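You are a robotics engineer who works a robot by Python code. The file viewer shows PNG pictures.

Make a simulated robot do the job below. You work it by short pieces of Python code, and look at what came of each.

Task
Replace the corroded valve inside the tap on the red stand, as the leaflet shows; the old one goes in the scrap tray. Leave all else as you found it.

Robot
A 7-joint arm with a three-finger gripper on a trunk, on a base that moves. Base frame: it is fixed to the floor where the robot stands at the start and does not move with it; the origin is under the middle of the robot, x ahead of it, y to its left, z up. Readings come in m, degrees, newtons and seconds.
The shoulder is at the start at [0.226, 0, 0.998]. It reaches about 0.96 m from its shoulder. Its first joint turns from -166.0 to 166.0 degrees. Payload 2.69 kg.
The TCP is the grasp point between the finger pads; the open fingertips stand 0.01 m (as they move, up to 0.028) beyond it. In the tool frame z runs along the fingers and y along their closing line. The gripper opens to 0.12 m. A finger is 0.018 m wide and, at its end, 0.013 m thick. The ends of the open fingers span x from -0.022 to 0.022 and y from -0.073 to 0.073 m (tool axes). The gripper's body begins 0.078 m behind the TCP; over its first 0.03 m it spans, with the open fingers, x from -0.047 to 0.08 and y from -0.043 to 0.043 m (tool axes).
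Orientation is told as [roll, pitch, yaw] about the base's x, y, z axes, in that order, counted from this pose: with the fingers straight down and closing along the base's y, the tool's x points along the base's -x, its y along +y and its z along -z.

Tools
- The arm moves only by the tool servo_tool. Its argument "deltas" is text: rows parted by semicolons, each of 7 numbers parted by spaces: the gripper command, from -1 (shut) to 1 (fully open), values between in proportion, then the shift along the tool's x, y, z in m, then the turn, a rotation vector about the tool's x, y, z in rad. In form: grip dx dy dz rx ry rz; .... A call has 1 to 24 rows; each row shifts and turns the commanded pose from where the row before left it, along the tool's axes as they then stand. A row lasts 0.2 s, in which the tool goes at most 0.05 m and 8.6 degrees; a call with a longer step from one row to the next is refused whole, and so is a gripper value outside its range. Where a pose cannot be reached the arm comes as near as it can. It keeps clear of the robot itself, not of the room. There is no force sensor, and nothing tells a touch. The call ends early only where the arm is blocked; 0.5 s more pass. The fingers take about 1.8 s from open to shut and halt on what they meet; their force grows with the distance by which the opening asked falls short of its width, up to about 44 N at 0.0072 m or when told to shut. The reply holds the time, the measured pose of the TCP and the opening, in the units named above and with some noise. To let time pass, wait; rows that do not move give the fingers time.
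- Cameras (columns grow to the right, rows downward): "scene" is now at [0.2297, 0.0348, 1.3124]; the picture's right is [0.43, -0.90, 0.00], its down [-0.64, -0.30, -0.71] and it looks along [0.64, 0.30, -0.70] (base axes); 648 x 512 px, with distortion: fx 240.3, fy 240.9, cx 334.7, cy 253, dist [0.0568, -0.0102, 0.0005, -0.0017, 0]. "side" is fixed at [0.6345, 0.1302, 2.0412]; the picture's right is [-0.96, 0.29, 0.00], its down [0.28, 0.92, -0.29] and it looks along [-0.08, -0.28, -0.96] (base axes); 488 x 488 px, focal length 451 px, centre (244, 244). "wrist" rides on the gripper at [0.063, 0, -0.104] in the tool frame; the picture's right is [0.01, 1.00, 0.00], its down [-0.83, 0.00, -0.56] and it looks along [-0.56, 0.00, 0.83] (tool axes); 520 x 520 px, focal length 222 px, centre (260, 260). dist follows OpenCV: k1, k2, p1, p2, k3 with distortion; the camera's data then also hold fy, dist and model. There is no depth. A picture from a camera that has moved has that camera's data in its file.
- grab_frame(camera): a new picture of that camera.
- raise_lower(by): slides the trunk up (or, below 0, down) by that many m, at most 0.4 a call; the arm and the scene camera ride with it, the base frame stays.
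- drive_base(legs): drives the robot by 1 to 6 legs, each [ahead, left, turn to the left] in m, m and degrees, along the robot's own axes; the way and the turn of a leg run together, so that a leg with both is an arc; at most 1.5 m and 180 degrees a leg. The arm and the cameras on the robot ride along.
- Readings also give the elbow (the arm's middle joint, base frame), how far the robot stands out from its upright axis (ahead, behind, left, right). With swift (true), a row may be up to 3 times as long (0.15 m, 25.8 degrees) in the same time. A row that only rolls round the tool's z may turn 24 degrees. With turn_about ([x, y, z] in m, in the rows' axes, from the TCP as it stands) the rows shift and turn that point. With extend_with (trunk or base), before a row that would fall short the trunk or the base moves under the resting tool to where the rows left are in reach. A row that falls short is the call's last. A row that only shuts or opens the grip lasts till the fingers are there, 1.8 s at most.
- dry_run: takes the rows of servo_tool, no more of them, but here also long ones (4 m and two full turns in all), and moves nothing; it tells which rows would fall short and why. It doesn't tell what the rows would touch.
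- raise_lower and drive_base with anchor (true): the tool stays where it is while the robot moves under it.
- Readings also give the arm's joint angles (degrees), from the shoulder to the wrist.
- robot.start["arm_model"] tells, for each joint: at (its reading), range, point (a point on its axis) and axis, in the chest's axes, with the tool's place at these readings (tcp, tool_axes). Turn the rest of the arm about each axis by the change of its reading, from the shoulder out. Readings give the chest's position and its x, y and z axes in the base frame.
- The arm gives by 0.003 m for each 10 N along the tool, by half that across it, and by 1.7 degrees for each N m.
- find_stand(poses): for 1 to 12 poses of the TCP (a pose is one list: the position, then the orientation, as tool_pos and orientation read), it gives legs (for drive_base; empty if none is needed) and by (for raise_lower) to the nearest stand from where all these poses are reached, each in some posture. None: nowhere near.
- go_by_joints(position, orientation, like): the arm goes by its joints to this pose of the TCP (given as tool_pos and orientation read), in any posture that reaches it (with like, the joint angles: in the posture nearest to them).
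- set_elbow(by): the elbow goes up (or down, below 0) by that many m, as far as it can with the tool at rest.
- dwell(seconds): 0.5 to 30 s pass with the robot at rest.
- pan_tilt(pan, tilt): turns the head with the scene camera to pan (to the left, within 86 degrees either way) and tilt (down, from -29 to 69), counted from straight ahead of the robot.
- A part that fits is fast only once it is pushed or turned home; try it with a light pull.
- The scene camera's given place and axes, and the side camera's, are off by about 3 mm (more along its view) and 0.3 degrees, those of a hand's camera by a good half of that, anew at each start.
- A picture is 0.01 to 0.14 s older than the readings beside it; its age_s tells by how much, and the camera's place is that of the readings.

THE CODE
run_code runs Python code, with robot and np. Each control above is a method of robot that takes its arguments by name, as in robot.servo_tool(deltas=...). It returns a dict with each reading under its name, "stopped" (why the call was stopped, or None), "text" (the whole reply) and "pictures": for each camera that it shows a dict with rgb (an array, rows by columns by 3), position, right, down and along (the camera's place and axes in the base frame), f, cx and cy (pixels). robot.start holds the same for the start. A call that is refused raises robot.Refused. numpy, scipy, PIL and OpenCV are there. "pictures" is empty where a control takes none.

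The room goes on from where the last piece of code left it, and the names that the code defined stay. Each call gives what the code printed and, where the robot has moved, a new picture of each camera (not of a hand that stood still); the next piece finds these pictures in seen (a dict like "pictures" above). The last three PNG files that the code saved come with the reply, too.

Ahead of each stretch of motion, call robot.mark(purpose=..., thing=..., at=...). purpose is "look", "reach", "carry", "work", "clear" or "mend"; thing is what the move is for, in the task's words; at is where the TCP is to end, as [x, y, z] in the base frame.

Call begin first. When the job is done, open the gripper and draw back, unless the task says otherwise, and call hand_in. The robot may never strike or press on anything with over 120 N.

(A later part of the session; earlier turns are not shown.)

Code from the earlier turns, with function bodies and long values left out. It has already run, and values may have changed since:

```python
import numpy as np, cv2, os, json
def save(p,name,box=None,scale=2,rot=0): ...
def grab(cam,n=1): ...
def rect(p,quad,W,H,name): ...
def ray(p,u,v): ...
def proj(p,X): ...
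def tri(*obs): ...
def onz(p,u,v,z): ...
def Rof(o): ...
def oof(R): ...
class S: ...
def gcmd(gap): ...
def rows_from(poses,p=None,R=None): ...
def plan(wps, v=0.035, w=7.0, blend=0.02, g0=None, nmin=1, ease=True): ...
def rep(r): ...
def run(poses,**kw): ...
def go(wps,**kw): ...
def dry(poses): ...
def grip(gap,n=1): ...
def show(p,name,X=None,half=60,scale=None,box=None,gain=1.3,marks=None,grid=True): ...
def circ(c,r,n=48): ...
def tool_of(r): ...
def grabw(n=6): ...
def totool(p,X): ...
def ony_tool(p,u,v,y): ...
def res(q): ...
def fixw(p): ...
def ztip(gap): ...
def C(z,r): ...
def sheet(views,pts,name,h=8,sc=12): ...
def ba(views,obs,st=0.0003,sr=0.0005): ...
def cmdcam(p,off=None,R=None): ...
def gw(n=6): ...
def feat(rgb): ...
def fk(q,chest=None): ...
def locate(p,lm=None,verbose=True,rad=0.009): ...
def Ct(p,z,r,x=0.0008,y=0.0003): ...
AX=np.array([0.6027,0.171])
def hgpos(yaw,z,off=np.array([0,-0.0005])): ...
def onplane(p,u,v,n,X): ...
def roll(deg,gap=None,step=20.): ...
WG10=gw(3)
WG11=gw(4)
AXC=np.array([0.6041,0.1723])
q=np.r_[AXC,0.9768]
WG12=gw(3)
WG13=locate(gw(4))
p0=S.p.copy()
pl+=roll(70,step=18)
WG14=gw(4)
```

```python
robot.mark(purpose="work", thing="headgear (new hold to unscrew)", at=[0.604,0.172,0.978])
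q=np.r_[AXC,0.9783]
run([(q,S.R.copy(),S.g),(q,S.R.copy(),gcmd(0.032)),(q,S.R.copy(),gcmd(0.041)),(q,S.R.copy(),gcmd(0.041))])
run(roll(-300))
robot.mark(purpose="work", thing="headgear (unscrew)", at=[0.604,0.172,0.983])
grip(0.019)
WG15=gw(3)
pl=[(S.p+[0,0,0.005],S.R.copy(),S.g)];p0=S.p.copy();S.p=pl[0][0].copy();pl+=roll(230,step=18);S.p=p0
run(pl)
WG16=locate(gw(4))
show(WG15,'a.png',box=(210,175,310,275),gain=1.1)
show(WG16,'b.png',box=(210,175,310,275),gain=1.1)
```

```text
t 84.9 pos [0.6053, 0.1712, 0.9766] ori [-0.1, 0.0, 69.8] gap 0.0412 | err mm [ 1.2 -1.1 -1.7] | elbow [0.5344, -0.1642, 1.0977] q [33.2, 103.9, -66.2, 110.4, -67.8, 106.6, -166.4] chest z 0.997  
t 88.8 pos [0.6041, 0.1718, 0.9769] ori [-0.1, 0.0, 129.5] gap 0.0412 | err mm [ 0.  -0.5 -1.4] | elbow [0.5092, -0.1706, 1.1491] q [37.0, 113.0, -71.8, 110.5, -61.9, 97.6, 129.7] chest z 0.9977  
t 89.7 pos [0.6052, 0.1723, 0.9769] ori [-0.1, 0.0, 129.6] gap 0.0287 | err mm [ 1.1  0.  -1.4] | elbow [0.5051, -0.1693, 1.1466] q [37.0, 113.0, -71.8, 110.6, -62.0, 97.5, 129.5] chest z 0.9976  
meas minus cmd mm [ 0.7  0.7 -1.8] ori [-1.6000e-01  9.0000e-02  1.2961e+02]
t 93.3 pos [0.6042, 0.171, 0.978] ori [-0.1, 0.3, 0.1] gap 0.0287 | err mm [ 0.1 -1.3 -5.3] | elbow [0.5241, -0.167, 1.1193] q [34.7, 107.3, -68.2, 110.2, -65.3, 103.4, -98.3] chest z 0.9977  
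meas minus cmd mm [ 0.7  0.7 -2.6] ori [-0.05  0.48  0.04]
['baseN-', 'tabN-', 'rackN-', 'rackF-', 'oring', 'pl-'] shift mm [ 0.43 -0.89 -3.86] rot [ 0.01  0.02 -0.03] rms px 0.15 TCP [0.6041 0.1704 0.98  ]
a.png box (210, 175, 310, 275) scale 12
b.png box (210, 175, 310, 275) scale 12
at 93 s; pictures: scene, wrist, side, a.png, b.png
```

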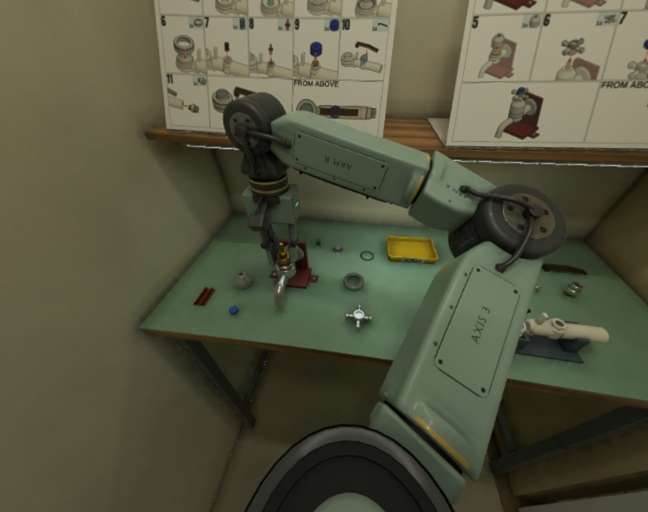

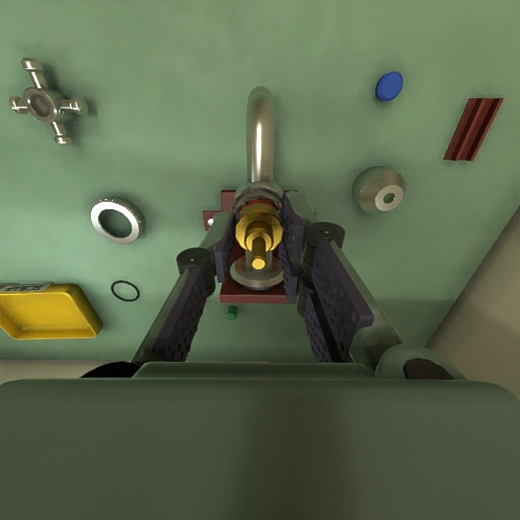

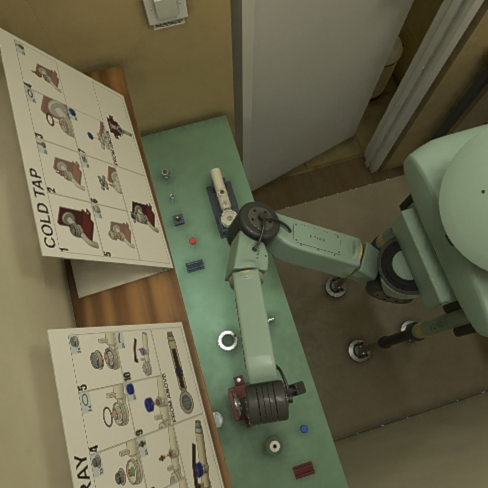

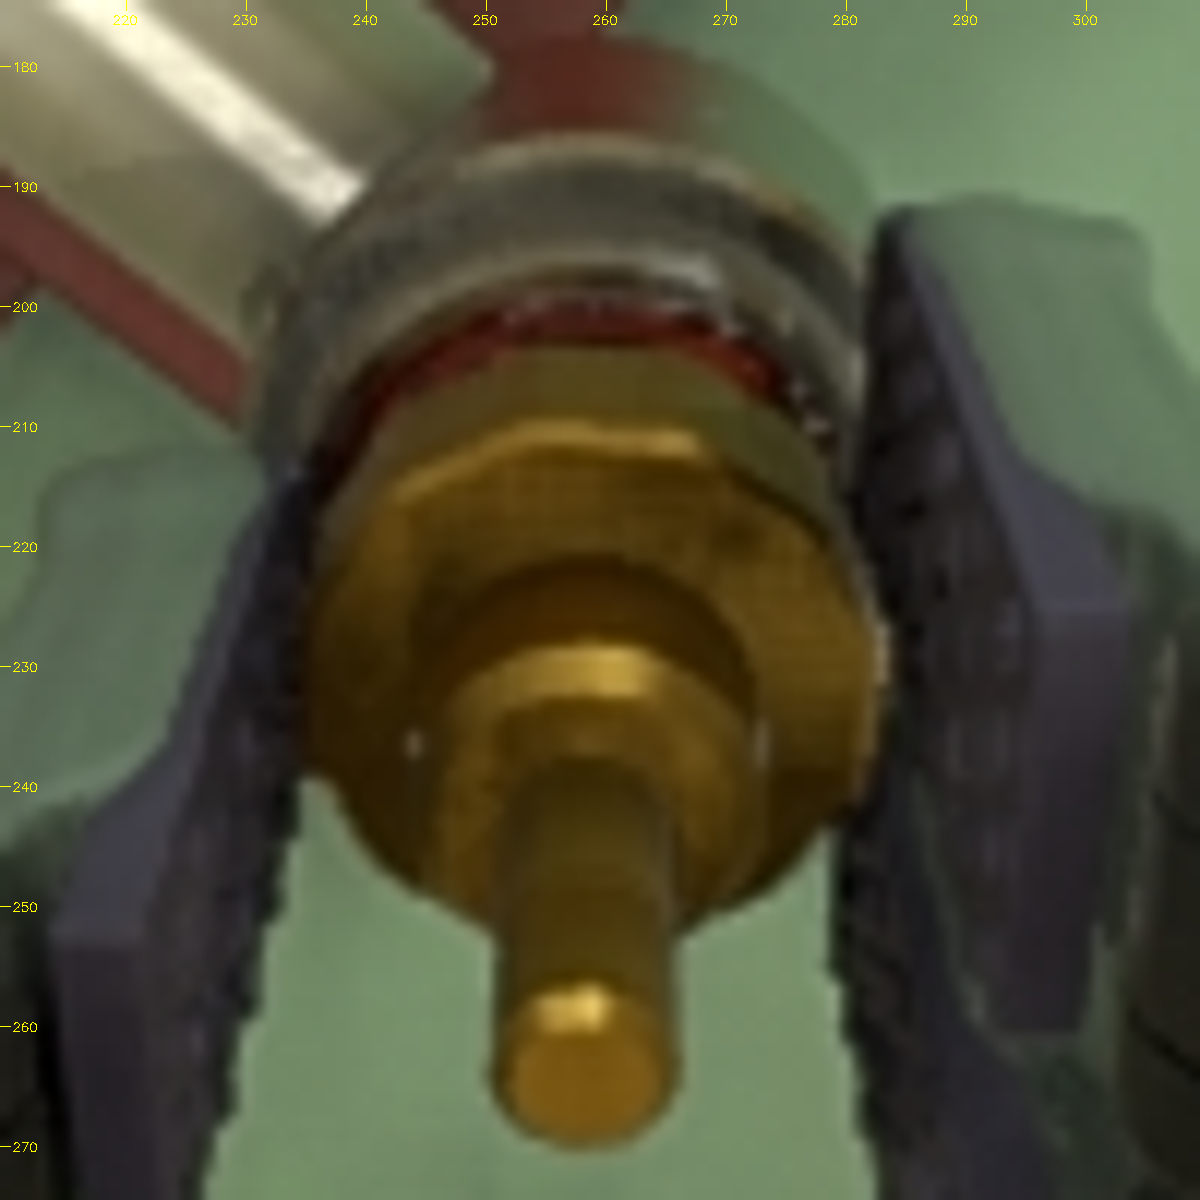

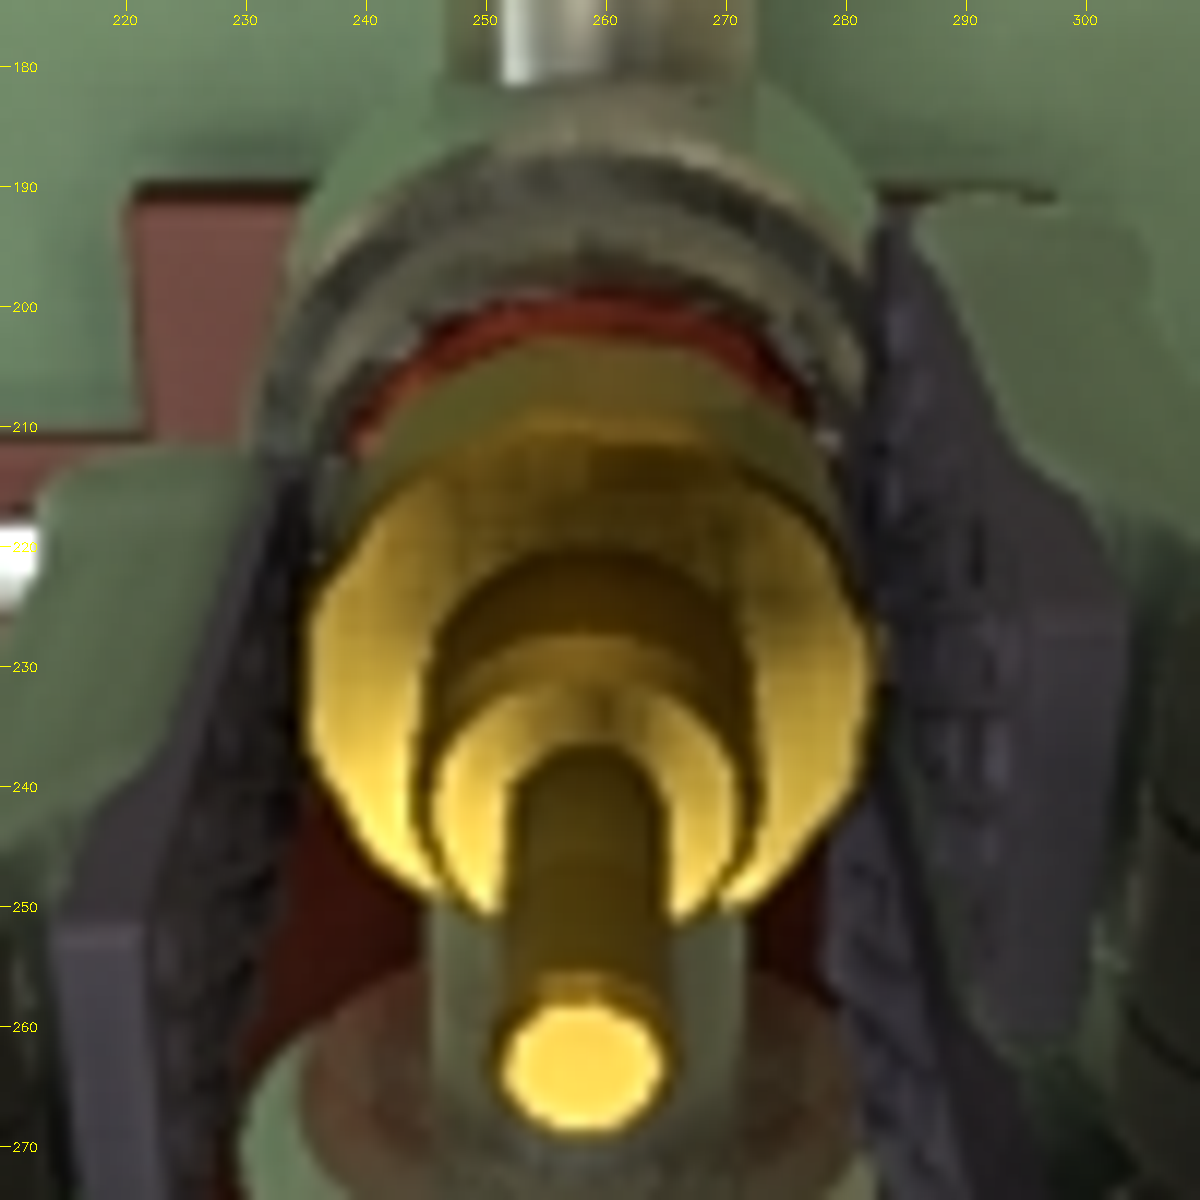

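```python
run(roll(70,step=18))
TOT=1270
def zerr(): return (S.last['tool_pos'][2]-S.p[2])*1000
print('zerr',zerr())
def stroke(z,pre=0.005,deg=330):
    global TOT
    robot.mark(purpose="work", thing="headgear (new hold to unscrew)", at=[0.604,0.172,z])
    q=np.r_[AXC,z]
    run([(q,S.R.copy(),S.g),(q,S.R.copy(),gcmd(0.032)),(q,S.R.copy(),gcmd(0.041))]+[(q,R,gcmd(0.041)) for _,R,_ in roll(-deg,step=21)])
    robot.mark(purpose="work", thing="headgear (unscrew)", at=[0.604,0.172,z+pre])
    grip(0.019)
    q=q+[0,0,pre]
    run([(q,S.R.copy(),S.g)]+[(q,R,g) for _,R,g in roll(deg,step=19)])
    TOT+=deg;print('total',TOT,'zerr',zerr())
if zerr()<-2.8:
    WG17=gw(3)
    stroke(0.9802)
WG18=gw(4)
show(WG18,'b.png',box=(210,175,310,275),gain=1.1)
```

```text
t 94.8 pos [0.6045, 0.1715, 0.9785] ori [0.0, 0.3, 70.1] gap 0.0287 | err mm [ 0.4 -0.8 -4.8] | elbow [0.5357, -0.16, 1.0951] q [32.7, 103.3, -65.7, 110.2, -68.1, 107.5, -166.3] chest z 0.9988  
zerr -4.7999999999999154
meas minus cmd mm [ 1.3  0.5 -3.9] ori [ 0.13  0.34 70.11]
t 99.5 pos [0.6038, 0.174, 0.9794] ori [-0.1, 0.0, 99.4] gap 0.041 | err mm [-0.3  1.7 -0.8] | elbow [0.5022, -0.1692, 1.1554] q [37.5, 114.5, -72.5, 110.5, -60.9, 96.2, 159.1] chest z 0.9985  
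t 100.5 pos [0.6042, 0.1727, 0.9787] ori [-0.1, -0.2, 99.5] gap 0.029 | err mm [ 0.1  0.4 -1.5] | elbow [0.5022, -0.1692, 1.1554] q [37.5, 114.5, -72.5, 110.5, -60.9, 96.2, 158.8] chest z 0.9985  
t 105.1 pos [0.6046, 0.1726, 0.9839] ori [0.3, -0.1, 70.0] gap 0.029 | err mm [ 0.5  0.3 -1.3] | elbow [0.5326, -0.1618, 1.0957] q [32.9, 103.8, -65.3, 109.7, -67.4, 107.4, -166.6] chest z 0.9971  
total 1600 zerr -1.2999999999999678
meas minus cmd mm [ 1.5 -0.1 -3.1] ori [ 0.21 -0.09 69.87]
b.png box (210, 175, 310, 275) scale 12
at 105 s; pictures: scene, wrist, side, b.png
```

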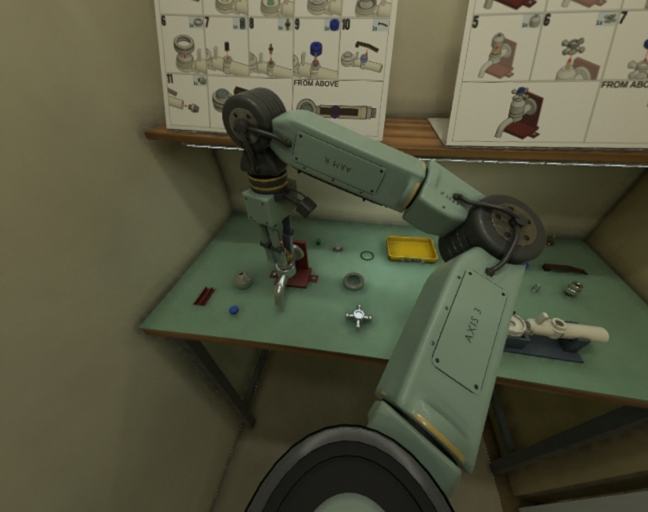

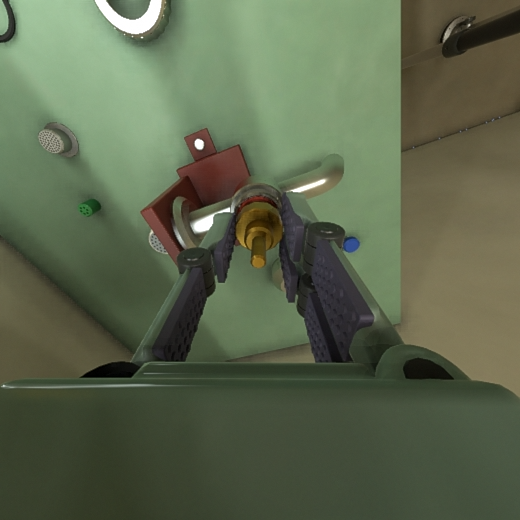

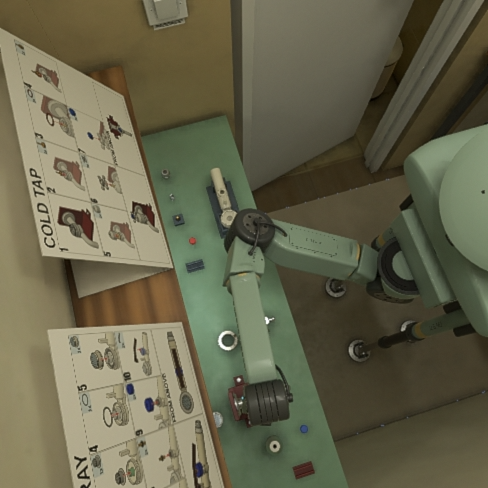

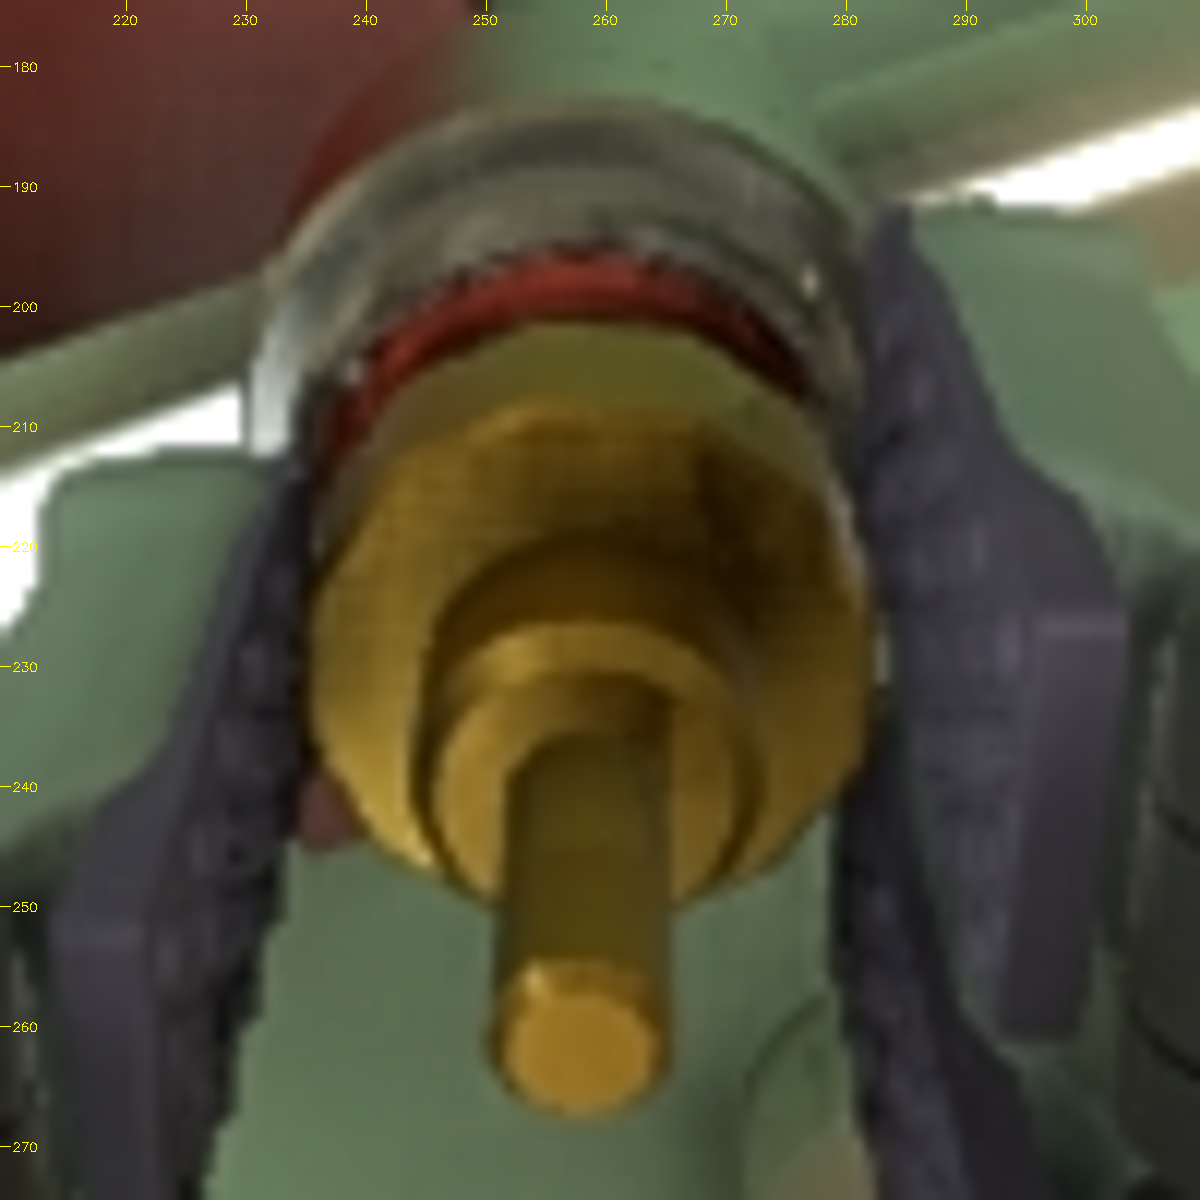

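```python
robot.mark(purpose="carry", thing="headgear (lift it out)", at=[0.604,0.172,1.025])
go([(np.r_[AXC,0.995],[0,0,70]),(np.r_[AXC,1.022],[0,0,0])],v=0.006,w=8,blend=0.002)
WG19=locate(gw(4));sB=grab('scene',6)
show(WG19,'a.png',box=(210,165,310,275),gain=1.3)
show(sB,'b.png',[0.603,0.171,0.97],half=30,gain=1.8,marks=None)
```

```text
t 108.1 pos [0.6049, 0.1724, 1.0212] ori [0.1, 0.1, -0.1] gap 0.029 | err mm [ 0.8  0.1 -0.8] | elbow [0.5047, -0.1606, 1.1621] q [35.8, 114.7, -67.7, 105.8, -59.3, 102.6, -101.3] chest z 0.9969  
meas minus cmd mm [ 0.7  1.5 -1.2] ori [ 0.02  0.18 -0.28]
['baseN+', 'baseN-', 'tabN-', 'rackN-', 'rackN+', 'rackF-', 'oring'] shift mm [ 0.43  0.25 -0.23] rot [0.03 0.01 0.01] rms px 0.11 TCP [0.6041 0.1716 1.0224]
a.png box (210, 165, 310, 275) scale 12
b.png box (254, 223, 314, 283) scale 20
at 108 s; pictures: scene, wrist, side, a.png, b.png
```

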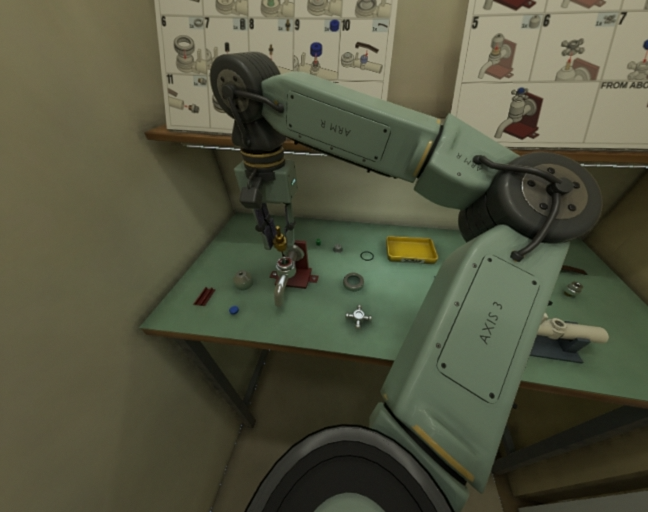

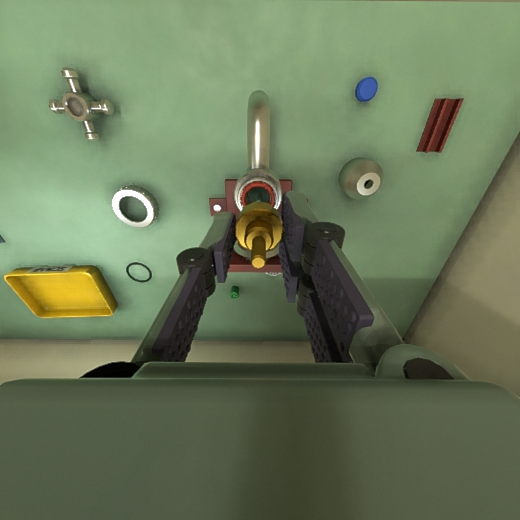

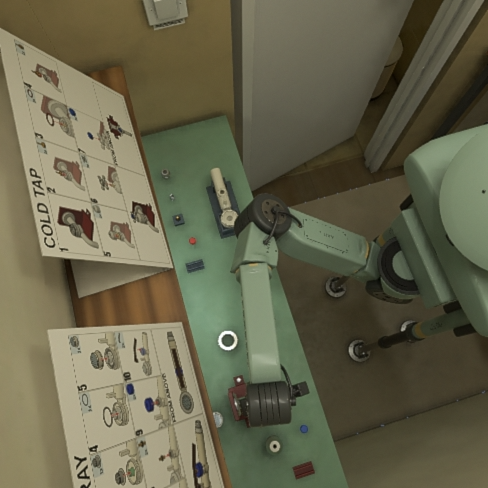

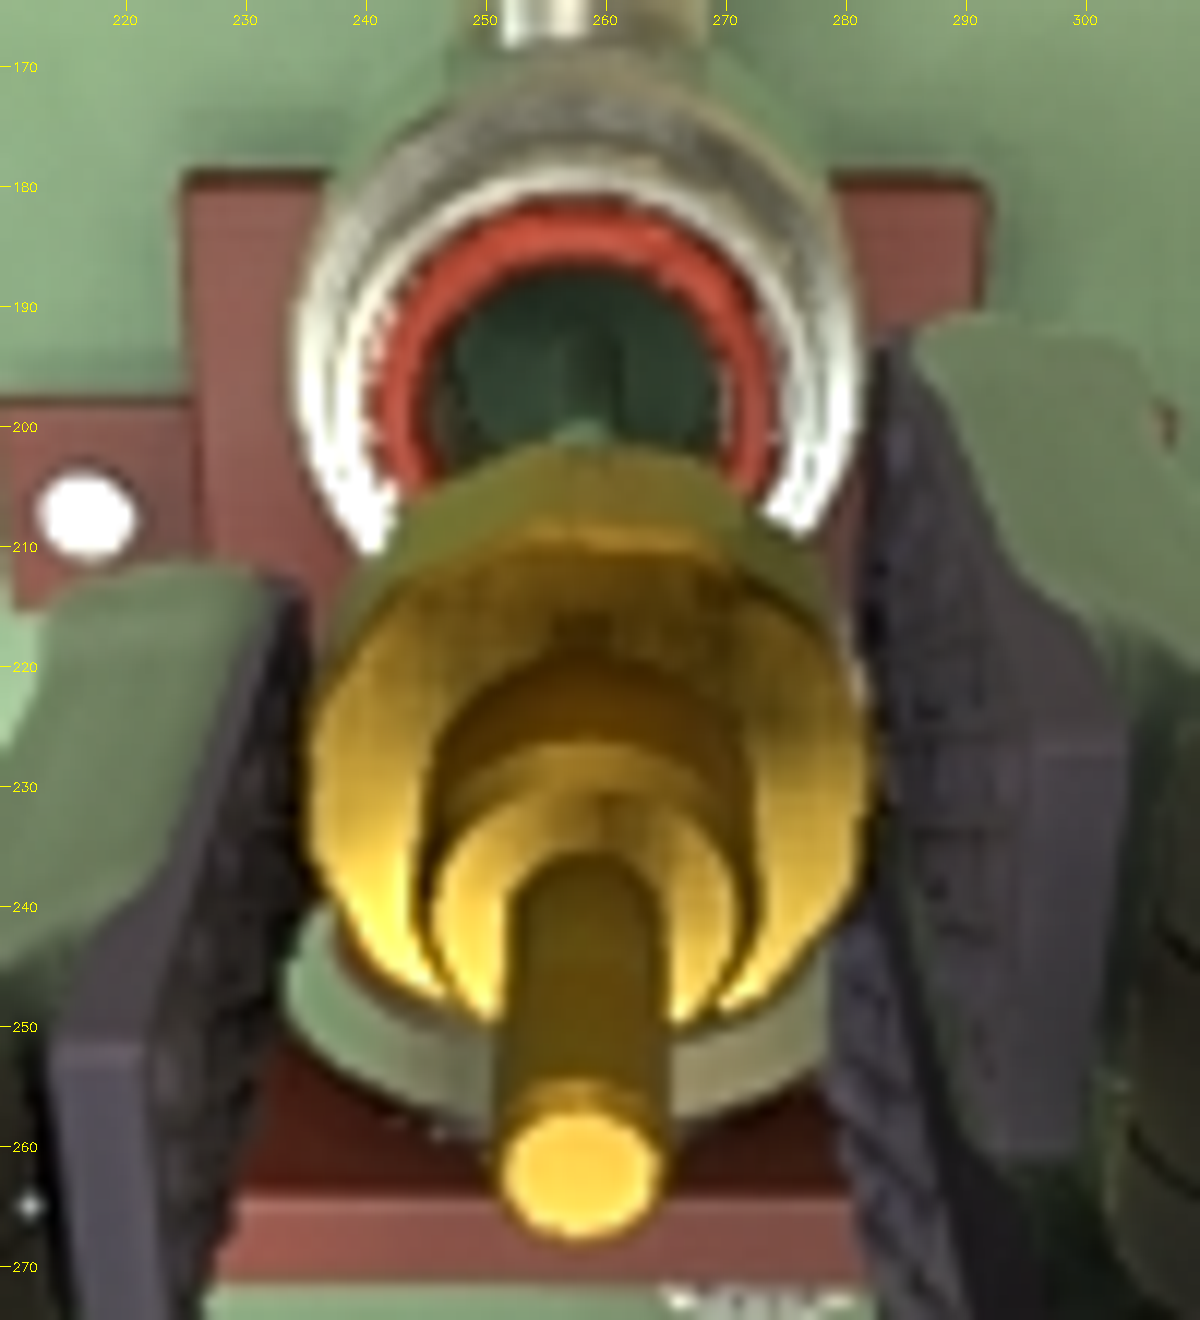

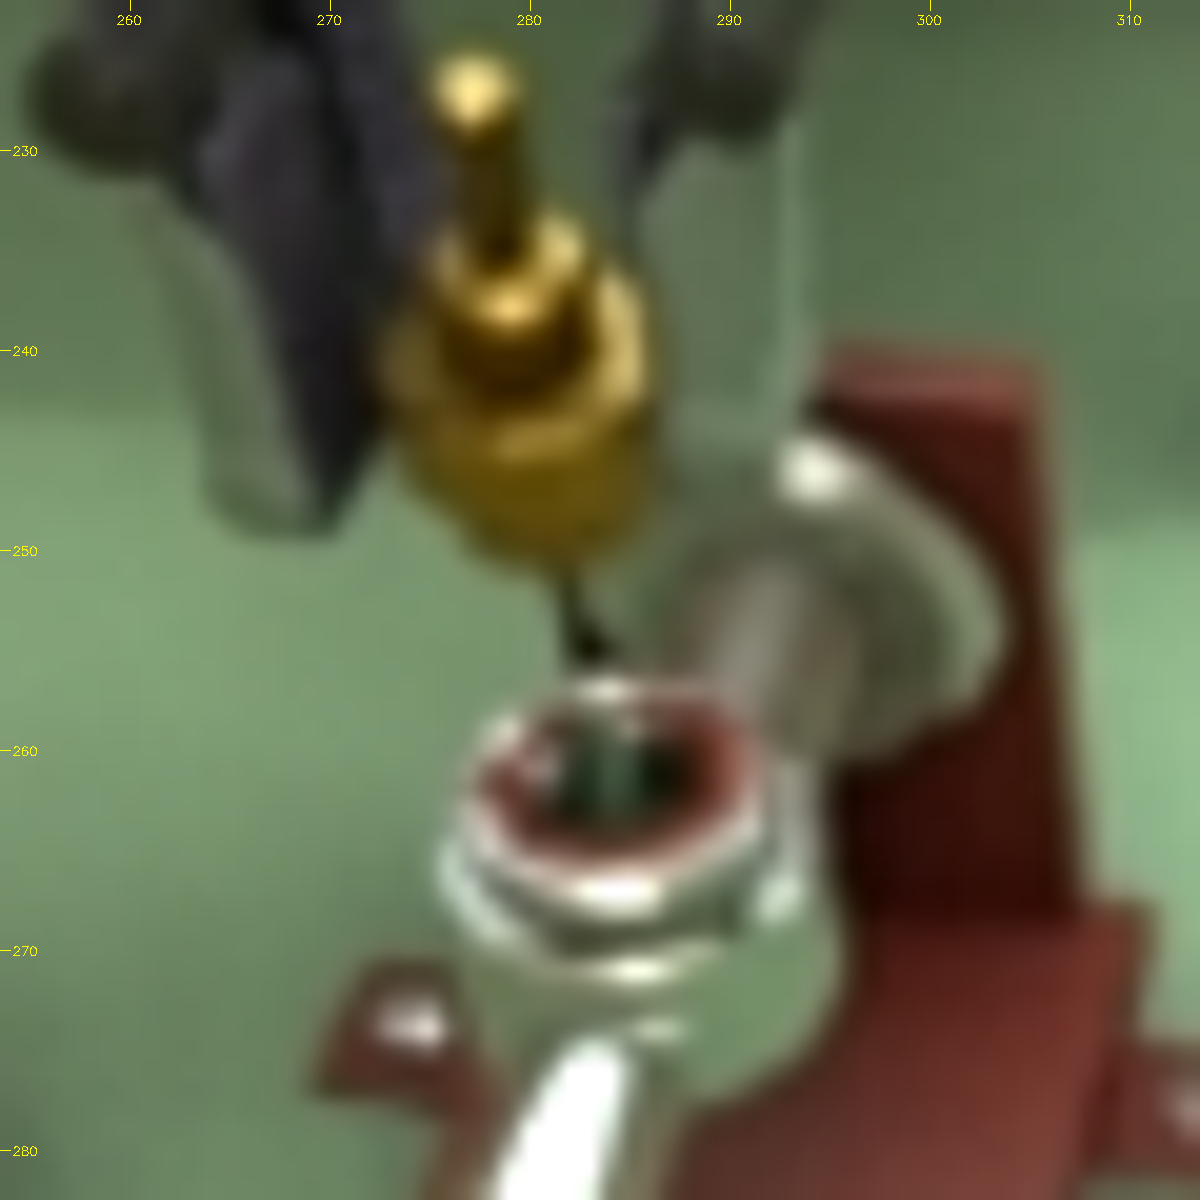

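```python
sB=grab('scene',12)
hx=np.array([0.6041-0.0013,0.1716+0.0003]);top=np.r_[hx,1.0224+0.0155]
print(proj(sB,top),proj(sB,[0.6027,0.171,0.942]))
d=np.array([277.1,227.0])-proj(sB,top);print(d)
sX=dict(sB);sX['cx']+=d[0];sX['cy']+=d[1]
zt=top[2]
mk=[top,circ([*hx,zt-0.0346],.0143),circ([*hx,zt-0.0466],.0143),circ([*hx,zt-0.060],.010),C(0.942,.0165)]
show(sX,'b.png',[0.603,0.171,0.99],half=25,gain=1.8,marks=mk)
show(sX,'a.png',[0.603,0.171,0.99],half=25,gain=1.8)
```

```text
[279.24164693 227.64552857] [286.33909413 262.98008967]
[-2.14164693 -0.64552857]
b.png box (256, 220, 306, 270) scale 24
a.png box (256, 220, 306, 270) scale 24
at 108 s; pictures: b.png, a.png
```

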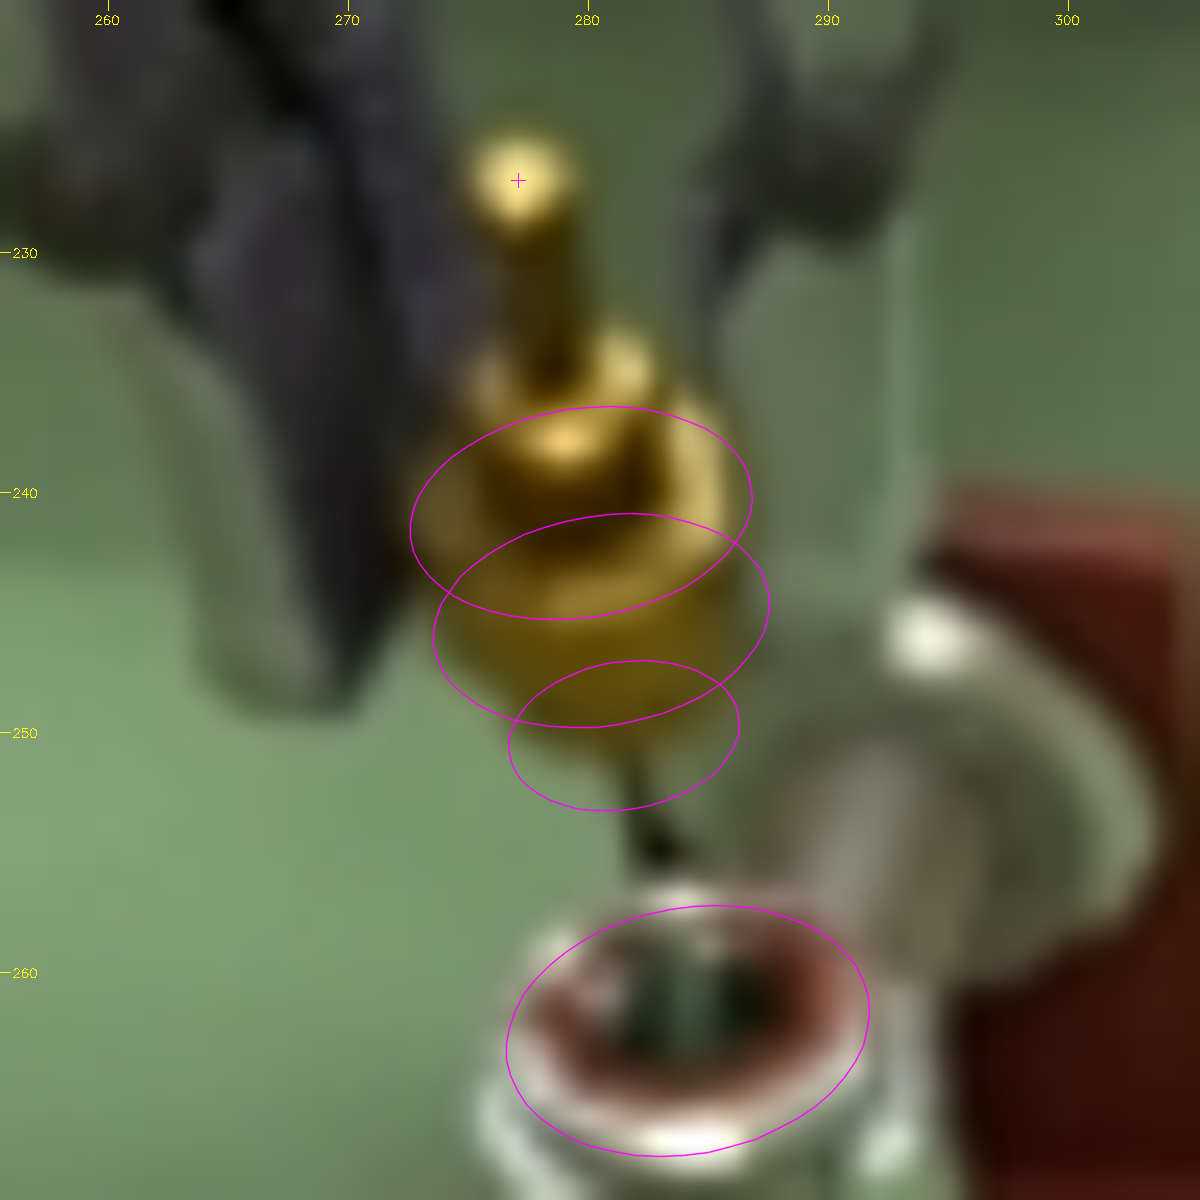

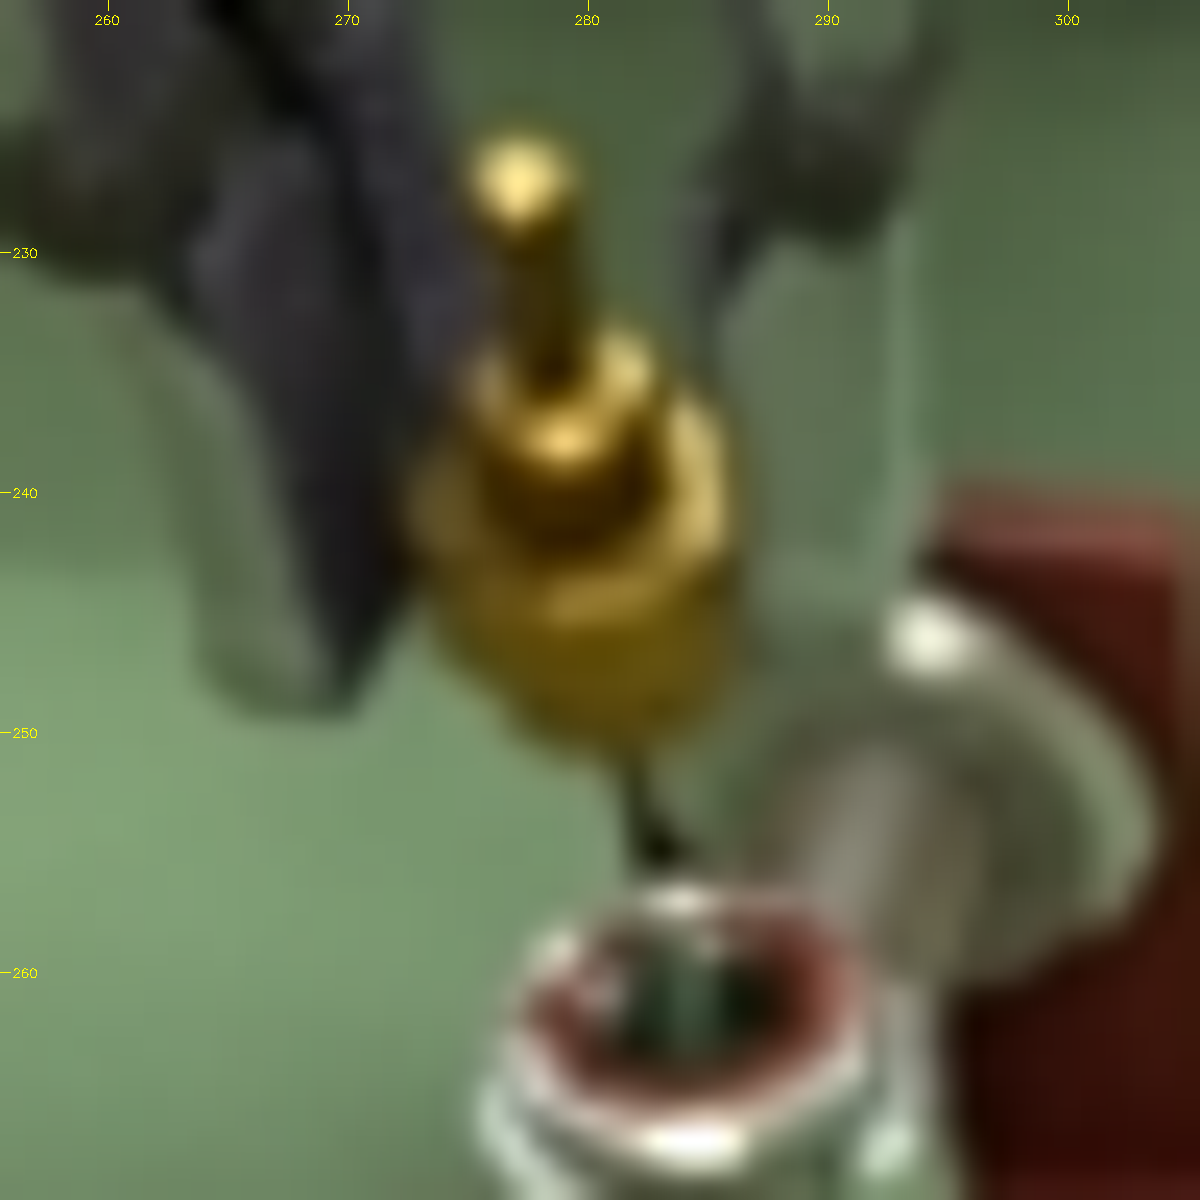

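```python
HG_T=np.array([0.548,0.085,0.8915])
robot.mark(purpose="carry", thing="headgear (lay it aside)", at=list(HG_T))
go([([0.59,0.13,1.025],),([0.548,0.085,1.0],),([0.548,0.085,0.904],)],v=0.03,blend=0.03)
go([(HG_T,)],v=0.005)
WG20=gw(4);sB=grab('scene',12)
sX=dict(sB);sX['cx']+=d[0];sX['cy']+=d[1]
show(sX,'a.png',[0.603,0.171,0.94],half=20,gain=1.6,marks=[C(0.942,.0165),[*AX,0.95]])
show(sX,'b.png',[0.548,0.085,0.88],half=25,gain=1.8)
sdC=grab('side',8);show(sdC,'c.png',[0.603,0.171,0.94],half=20,gain=1.1)
```

```text
t 110.3 pos [0.5483, 0.0864, 0.9] ori [0.1, 0.1, -0.2] gap 0.029 | err mm [ 0.3  1.4 -4. ] | elbow [0.4611, -0.2622, 1.0899] q [53.6, 102.5, -70.8, 131.3, -67.7, 95.7, -98.8] chest z 0.9989  
t 111.6 pos [0.5487, 0.0843, 0.8918] ori [0.2, 0.1, -0.2] gap 0.029 | err mm [ 0.7 -0.7  0.3] | elbow [0.4631, -0.2608, 1.0853] q [53.8, 101.8, -72.1, 132.0, -69.1, 95.0, -98.7] chest z 0.999  
meas minus cmd mm [-1.7  0.   0.2] ori [ 0.09  0.15 -0.31]
a.png box (264, 243, 304, 283) scale 30
b.png box (293, 279, 343, 329) scale 24
c.png box (242, 375, 282, 415) scale 30
at 112 s; pictures: scene, wrist, side, a.png, b.png, c.png
```

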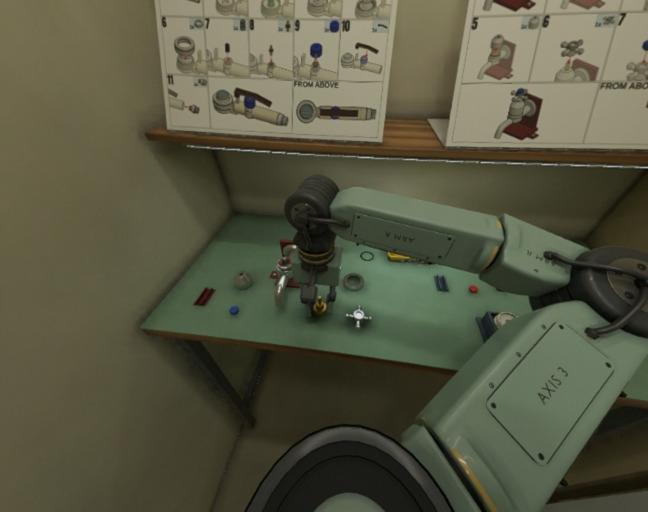

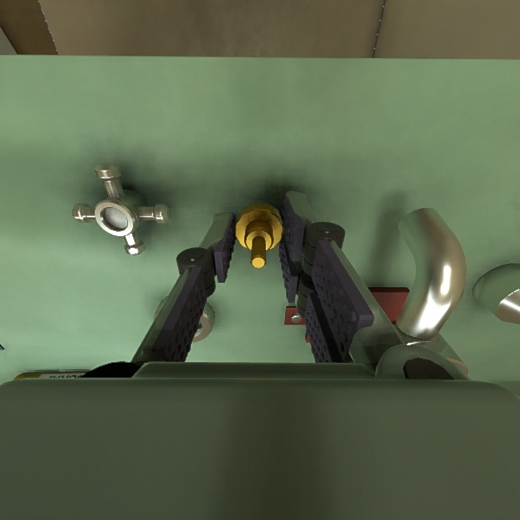

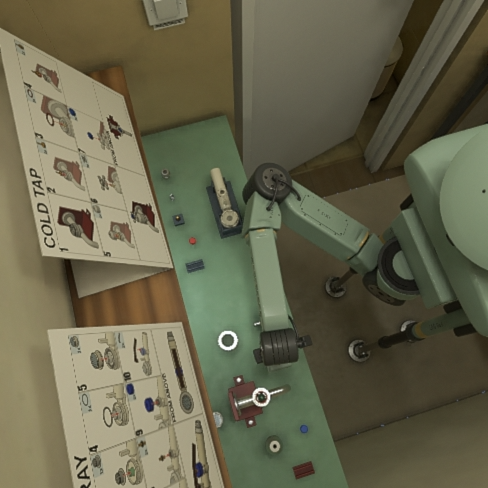

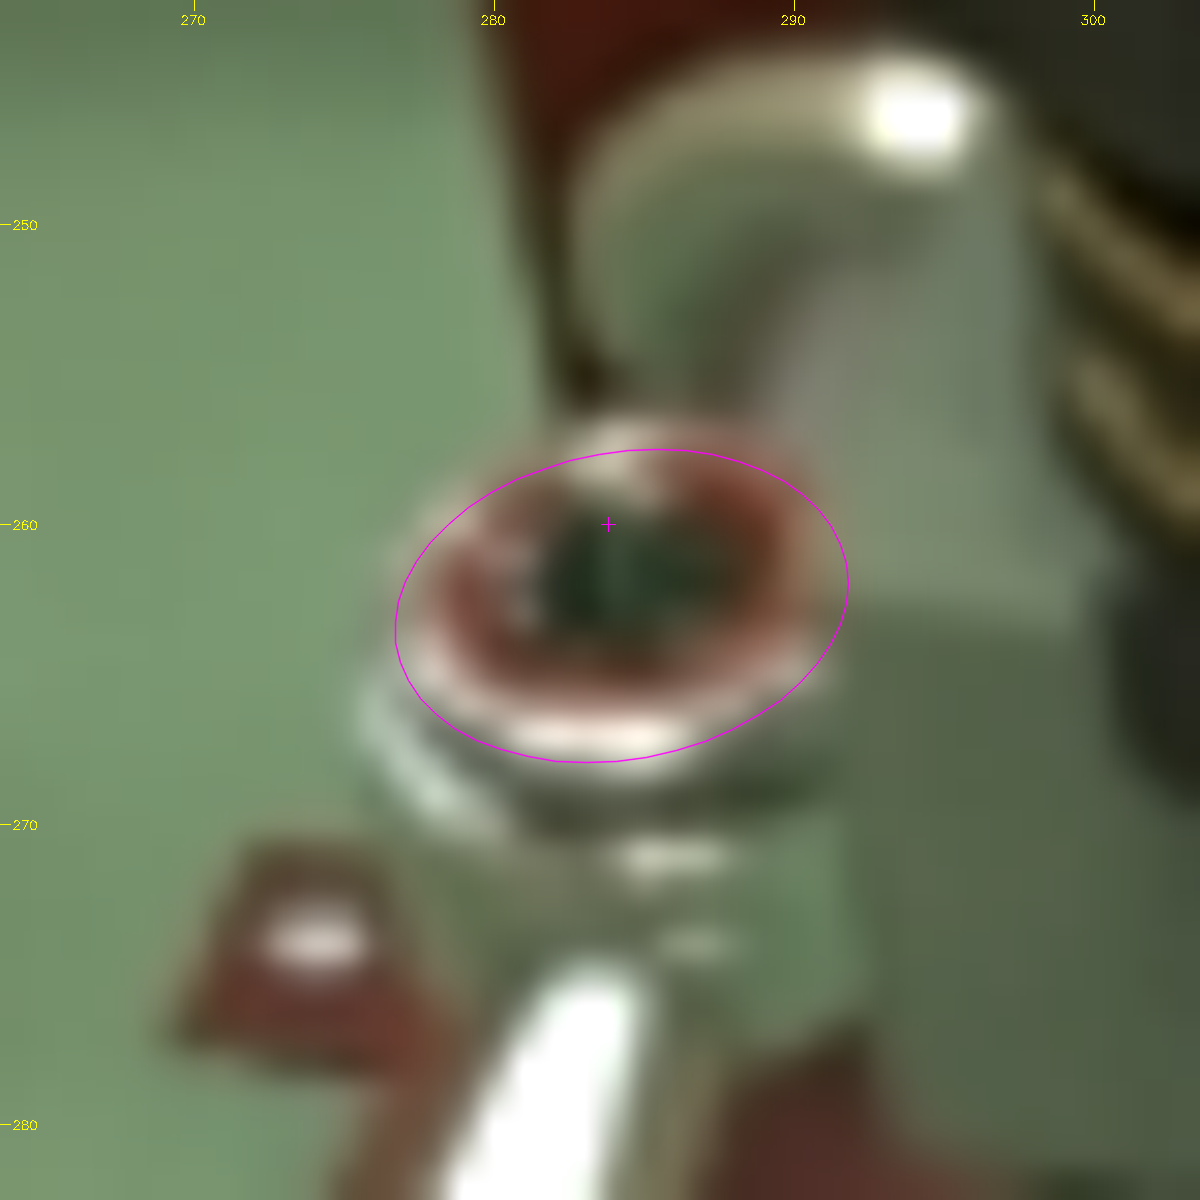

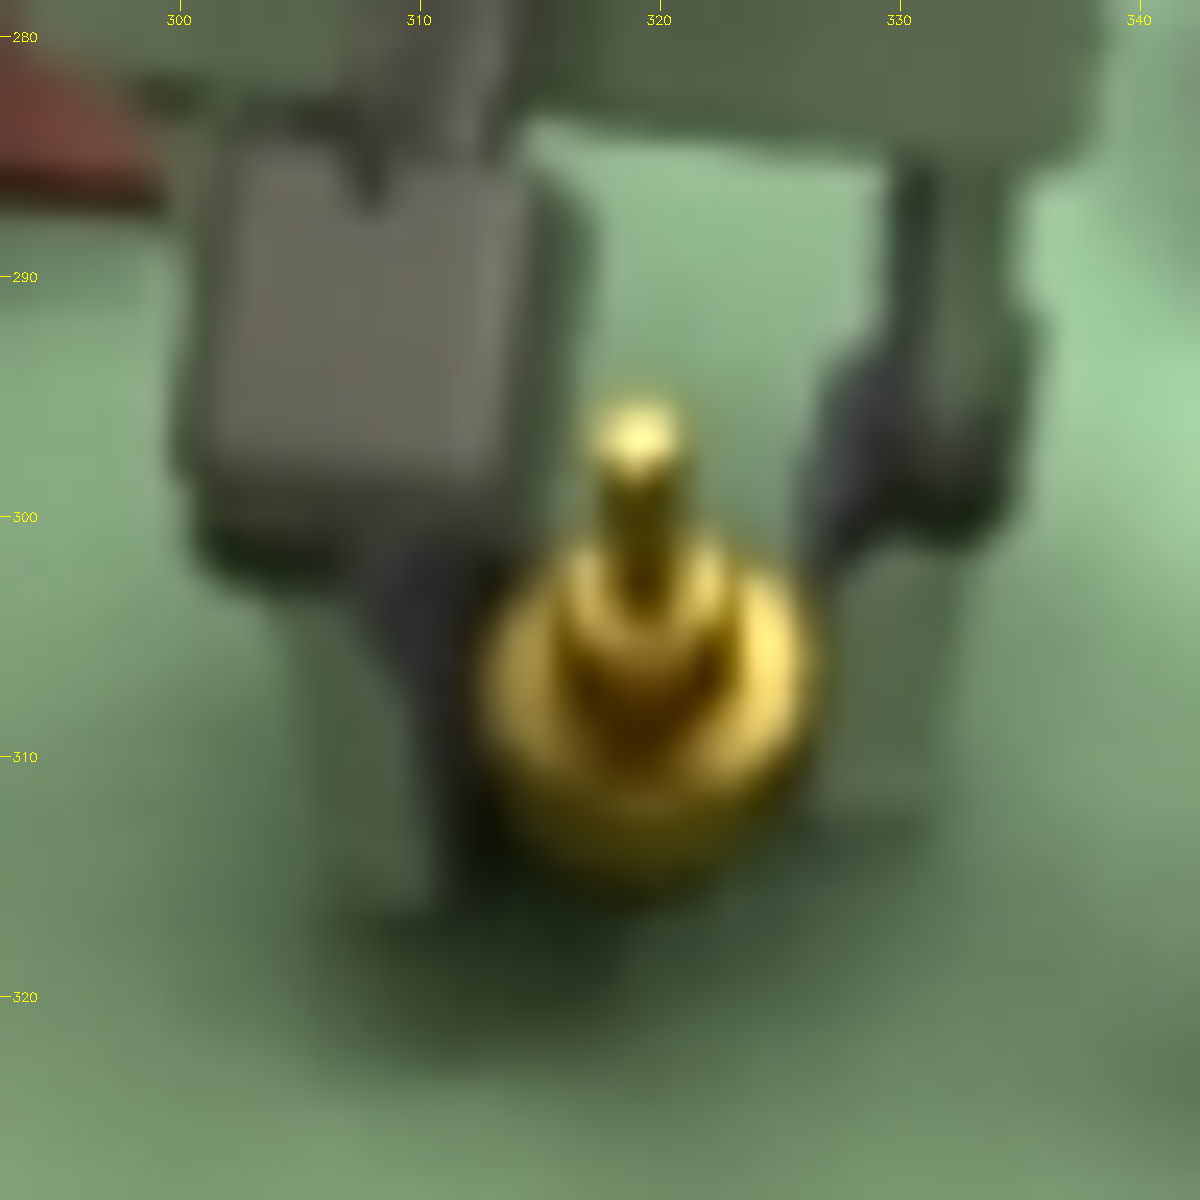

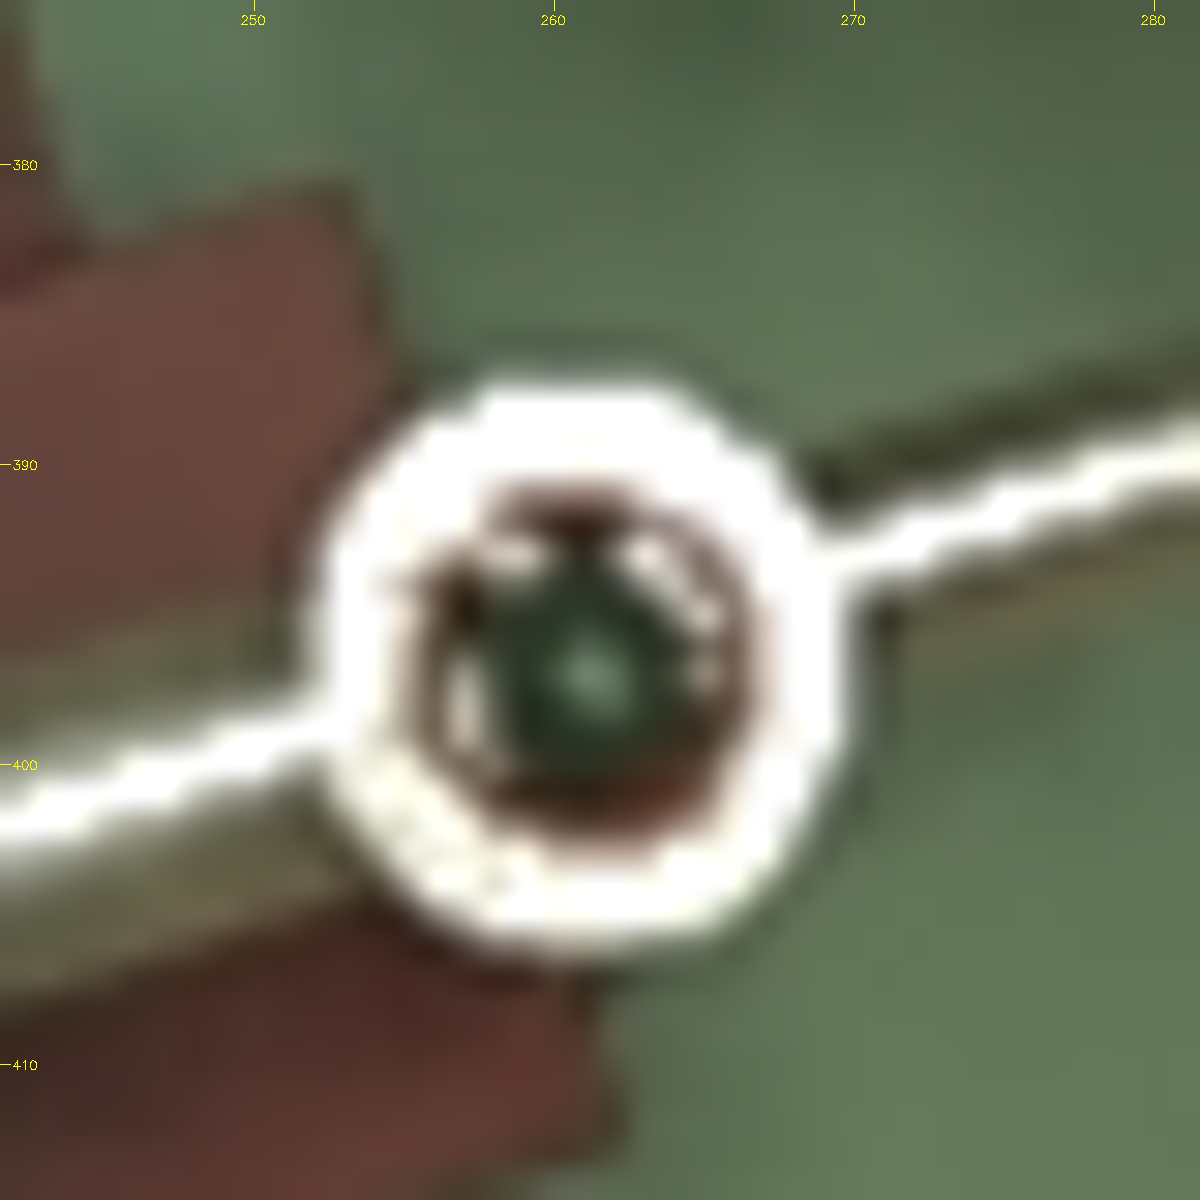

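```python
robot.mark(purpose="clear", thing="headgear", at=list(HG_T))
run([(S.p.copy(),S.R.copy(),gcmd(g)) for g in (0.028,0.034,0.041)])
WG21=gw(4)
robot.mark(purpose="reach", thing="ring and corroded valve in the tap", at=[0.604,0.172,0.99])
go([([0.548,0.085,0.96],None,0.041),([0.562,0.115,0.992],None,0.041)],v=0.03,blend=0.02)
WV0=locate(gw(8))
show(WG20,'a.png',box=(210,175,310,275),gain=1.3)
show(WG21,'b.png',box=(210,175,310,275),gain=1.3)
show(WV0,'c.png',[0.603,0.171,0.94],half=35,gain=1.3)
```

```text
t 112.8 pos [0.548, 0.0859, 0.889] ori [0.1, 0.1, -0.2] gap 0.0413 | err mm [ 0.   0.9 -2.5] | elbow [0.4619, -0.2637, 1.0814] q [53.8, 101.7, -72.3, 132.1, -69.3, 94.9, -98.7] chest z 0.9989  
meas minus cmd mm [-0.5 -0.2 -1.8] ori [ 0.09  0.18 -0.3 ]
t 114.5 pos [0.5609, 0.1149, 0.9907] ori [0.0, 0.1, -0.2] gap 0.0413 | err mm [-1.1 -0.1 -1.3] | elbow [0.4751, -0.2256, 1.1342] q [47.3, 109.7, -62.9, 119.7, -58.8, 101.9, -99.1] chest z 0.9989  
meas minus cmd mm [-0.9 -0.  -0.4] ori [-0.13  0.11 -0.29]
['baseN-', 'tabN-', 'rackN-', 'rackF-', 'pl-'] shift mm [-0.48  0.49  0.63] rot [-0.09 -0.01  0.02] rms px 0.29 TCP [0.5611 0.1145 0.9932]
a.png box (210, 175, 310, 275) scale 12
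b.png box (210, 175, 310, 275) scale 12
c.png box (290, 224, 360, 294) scale 17
at 114 s; pictures: scene, wrist, side, a.png, b.png, c.png
```

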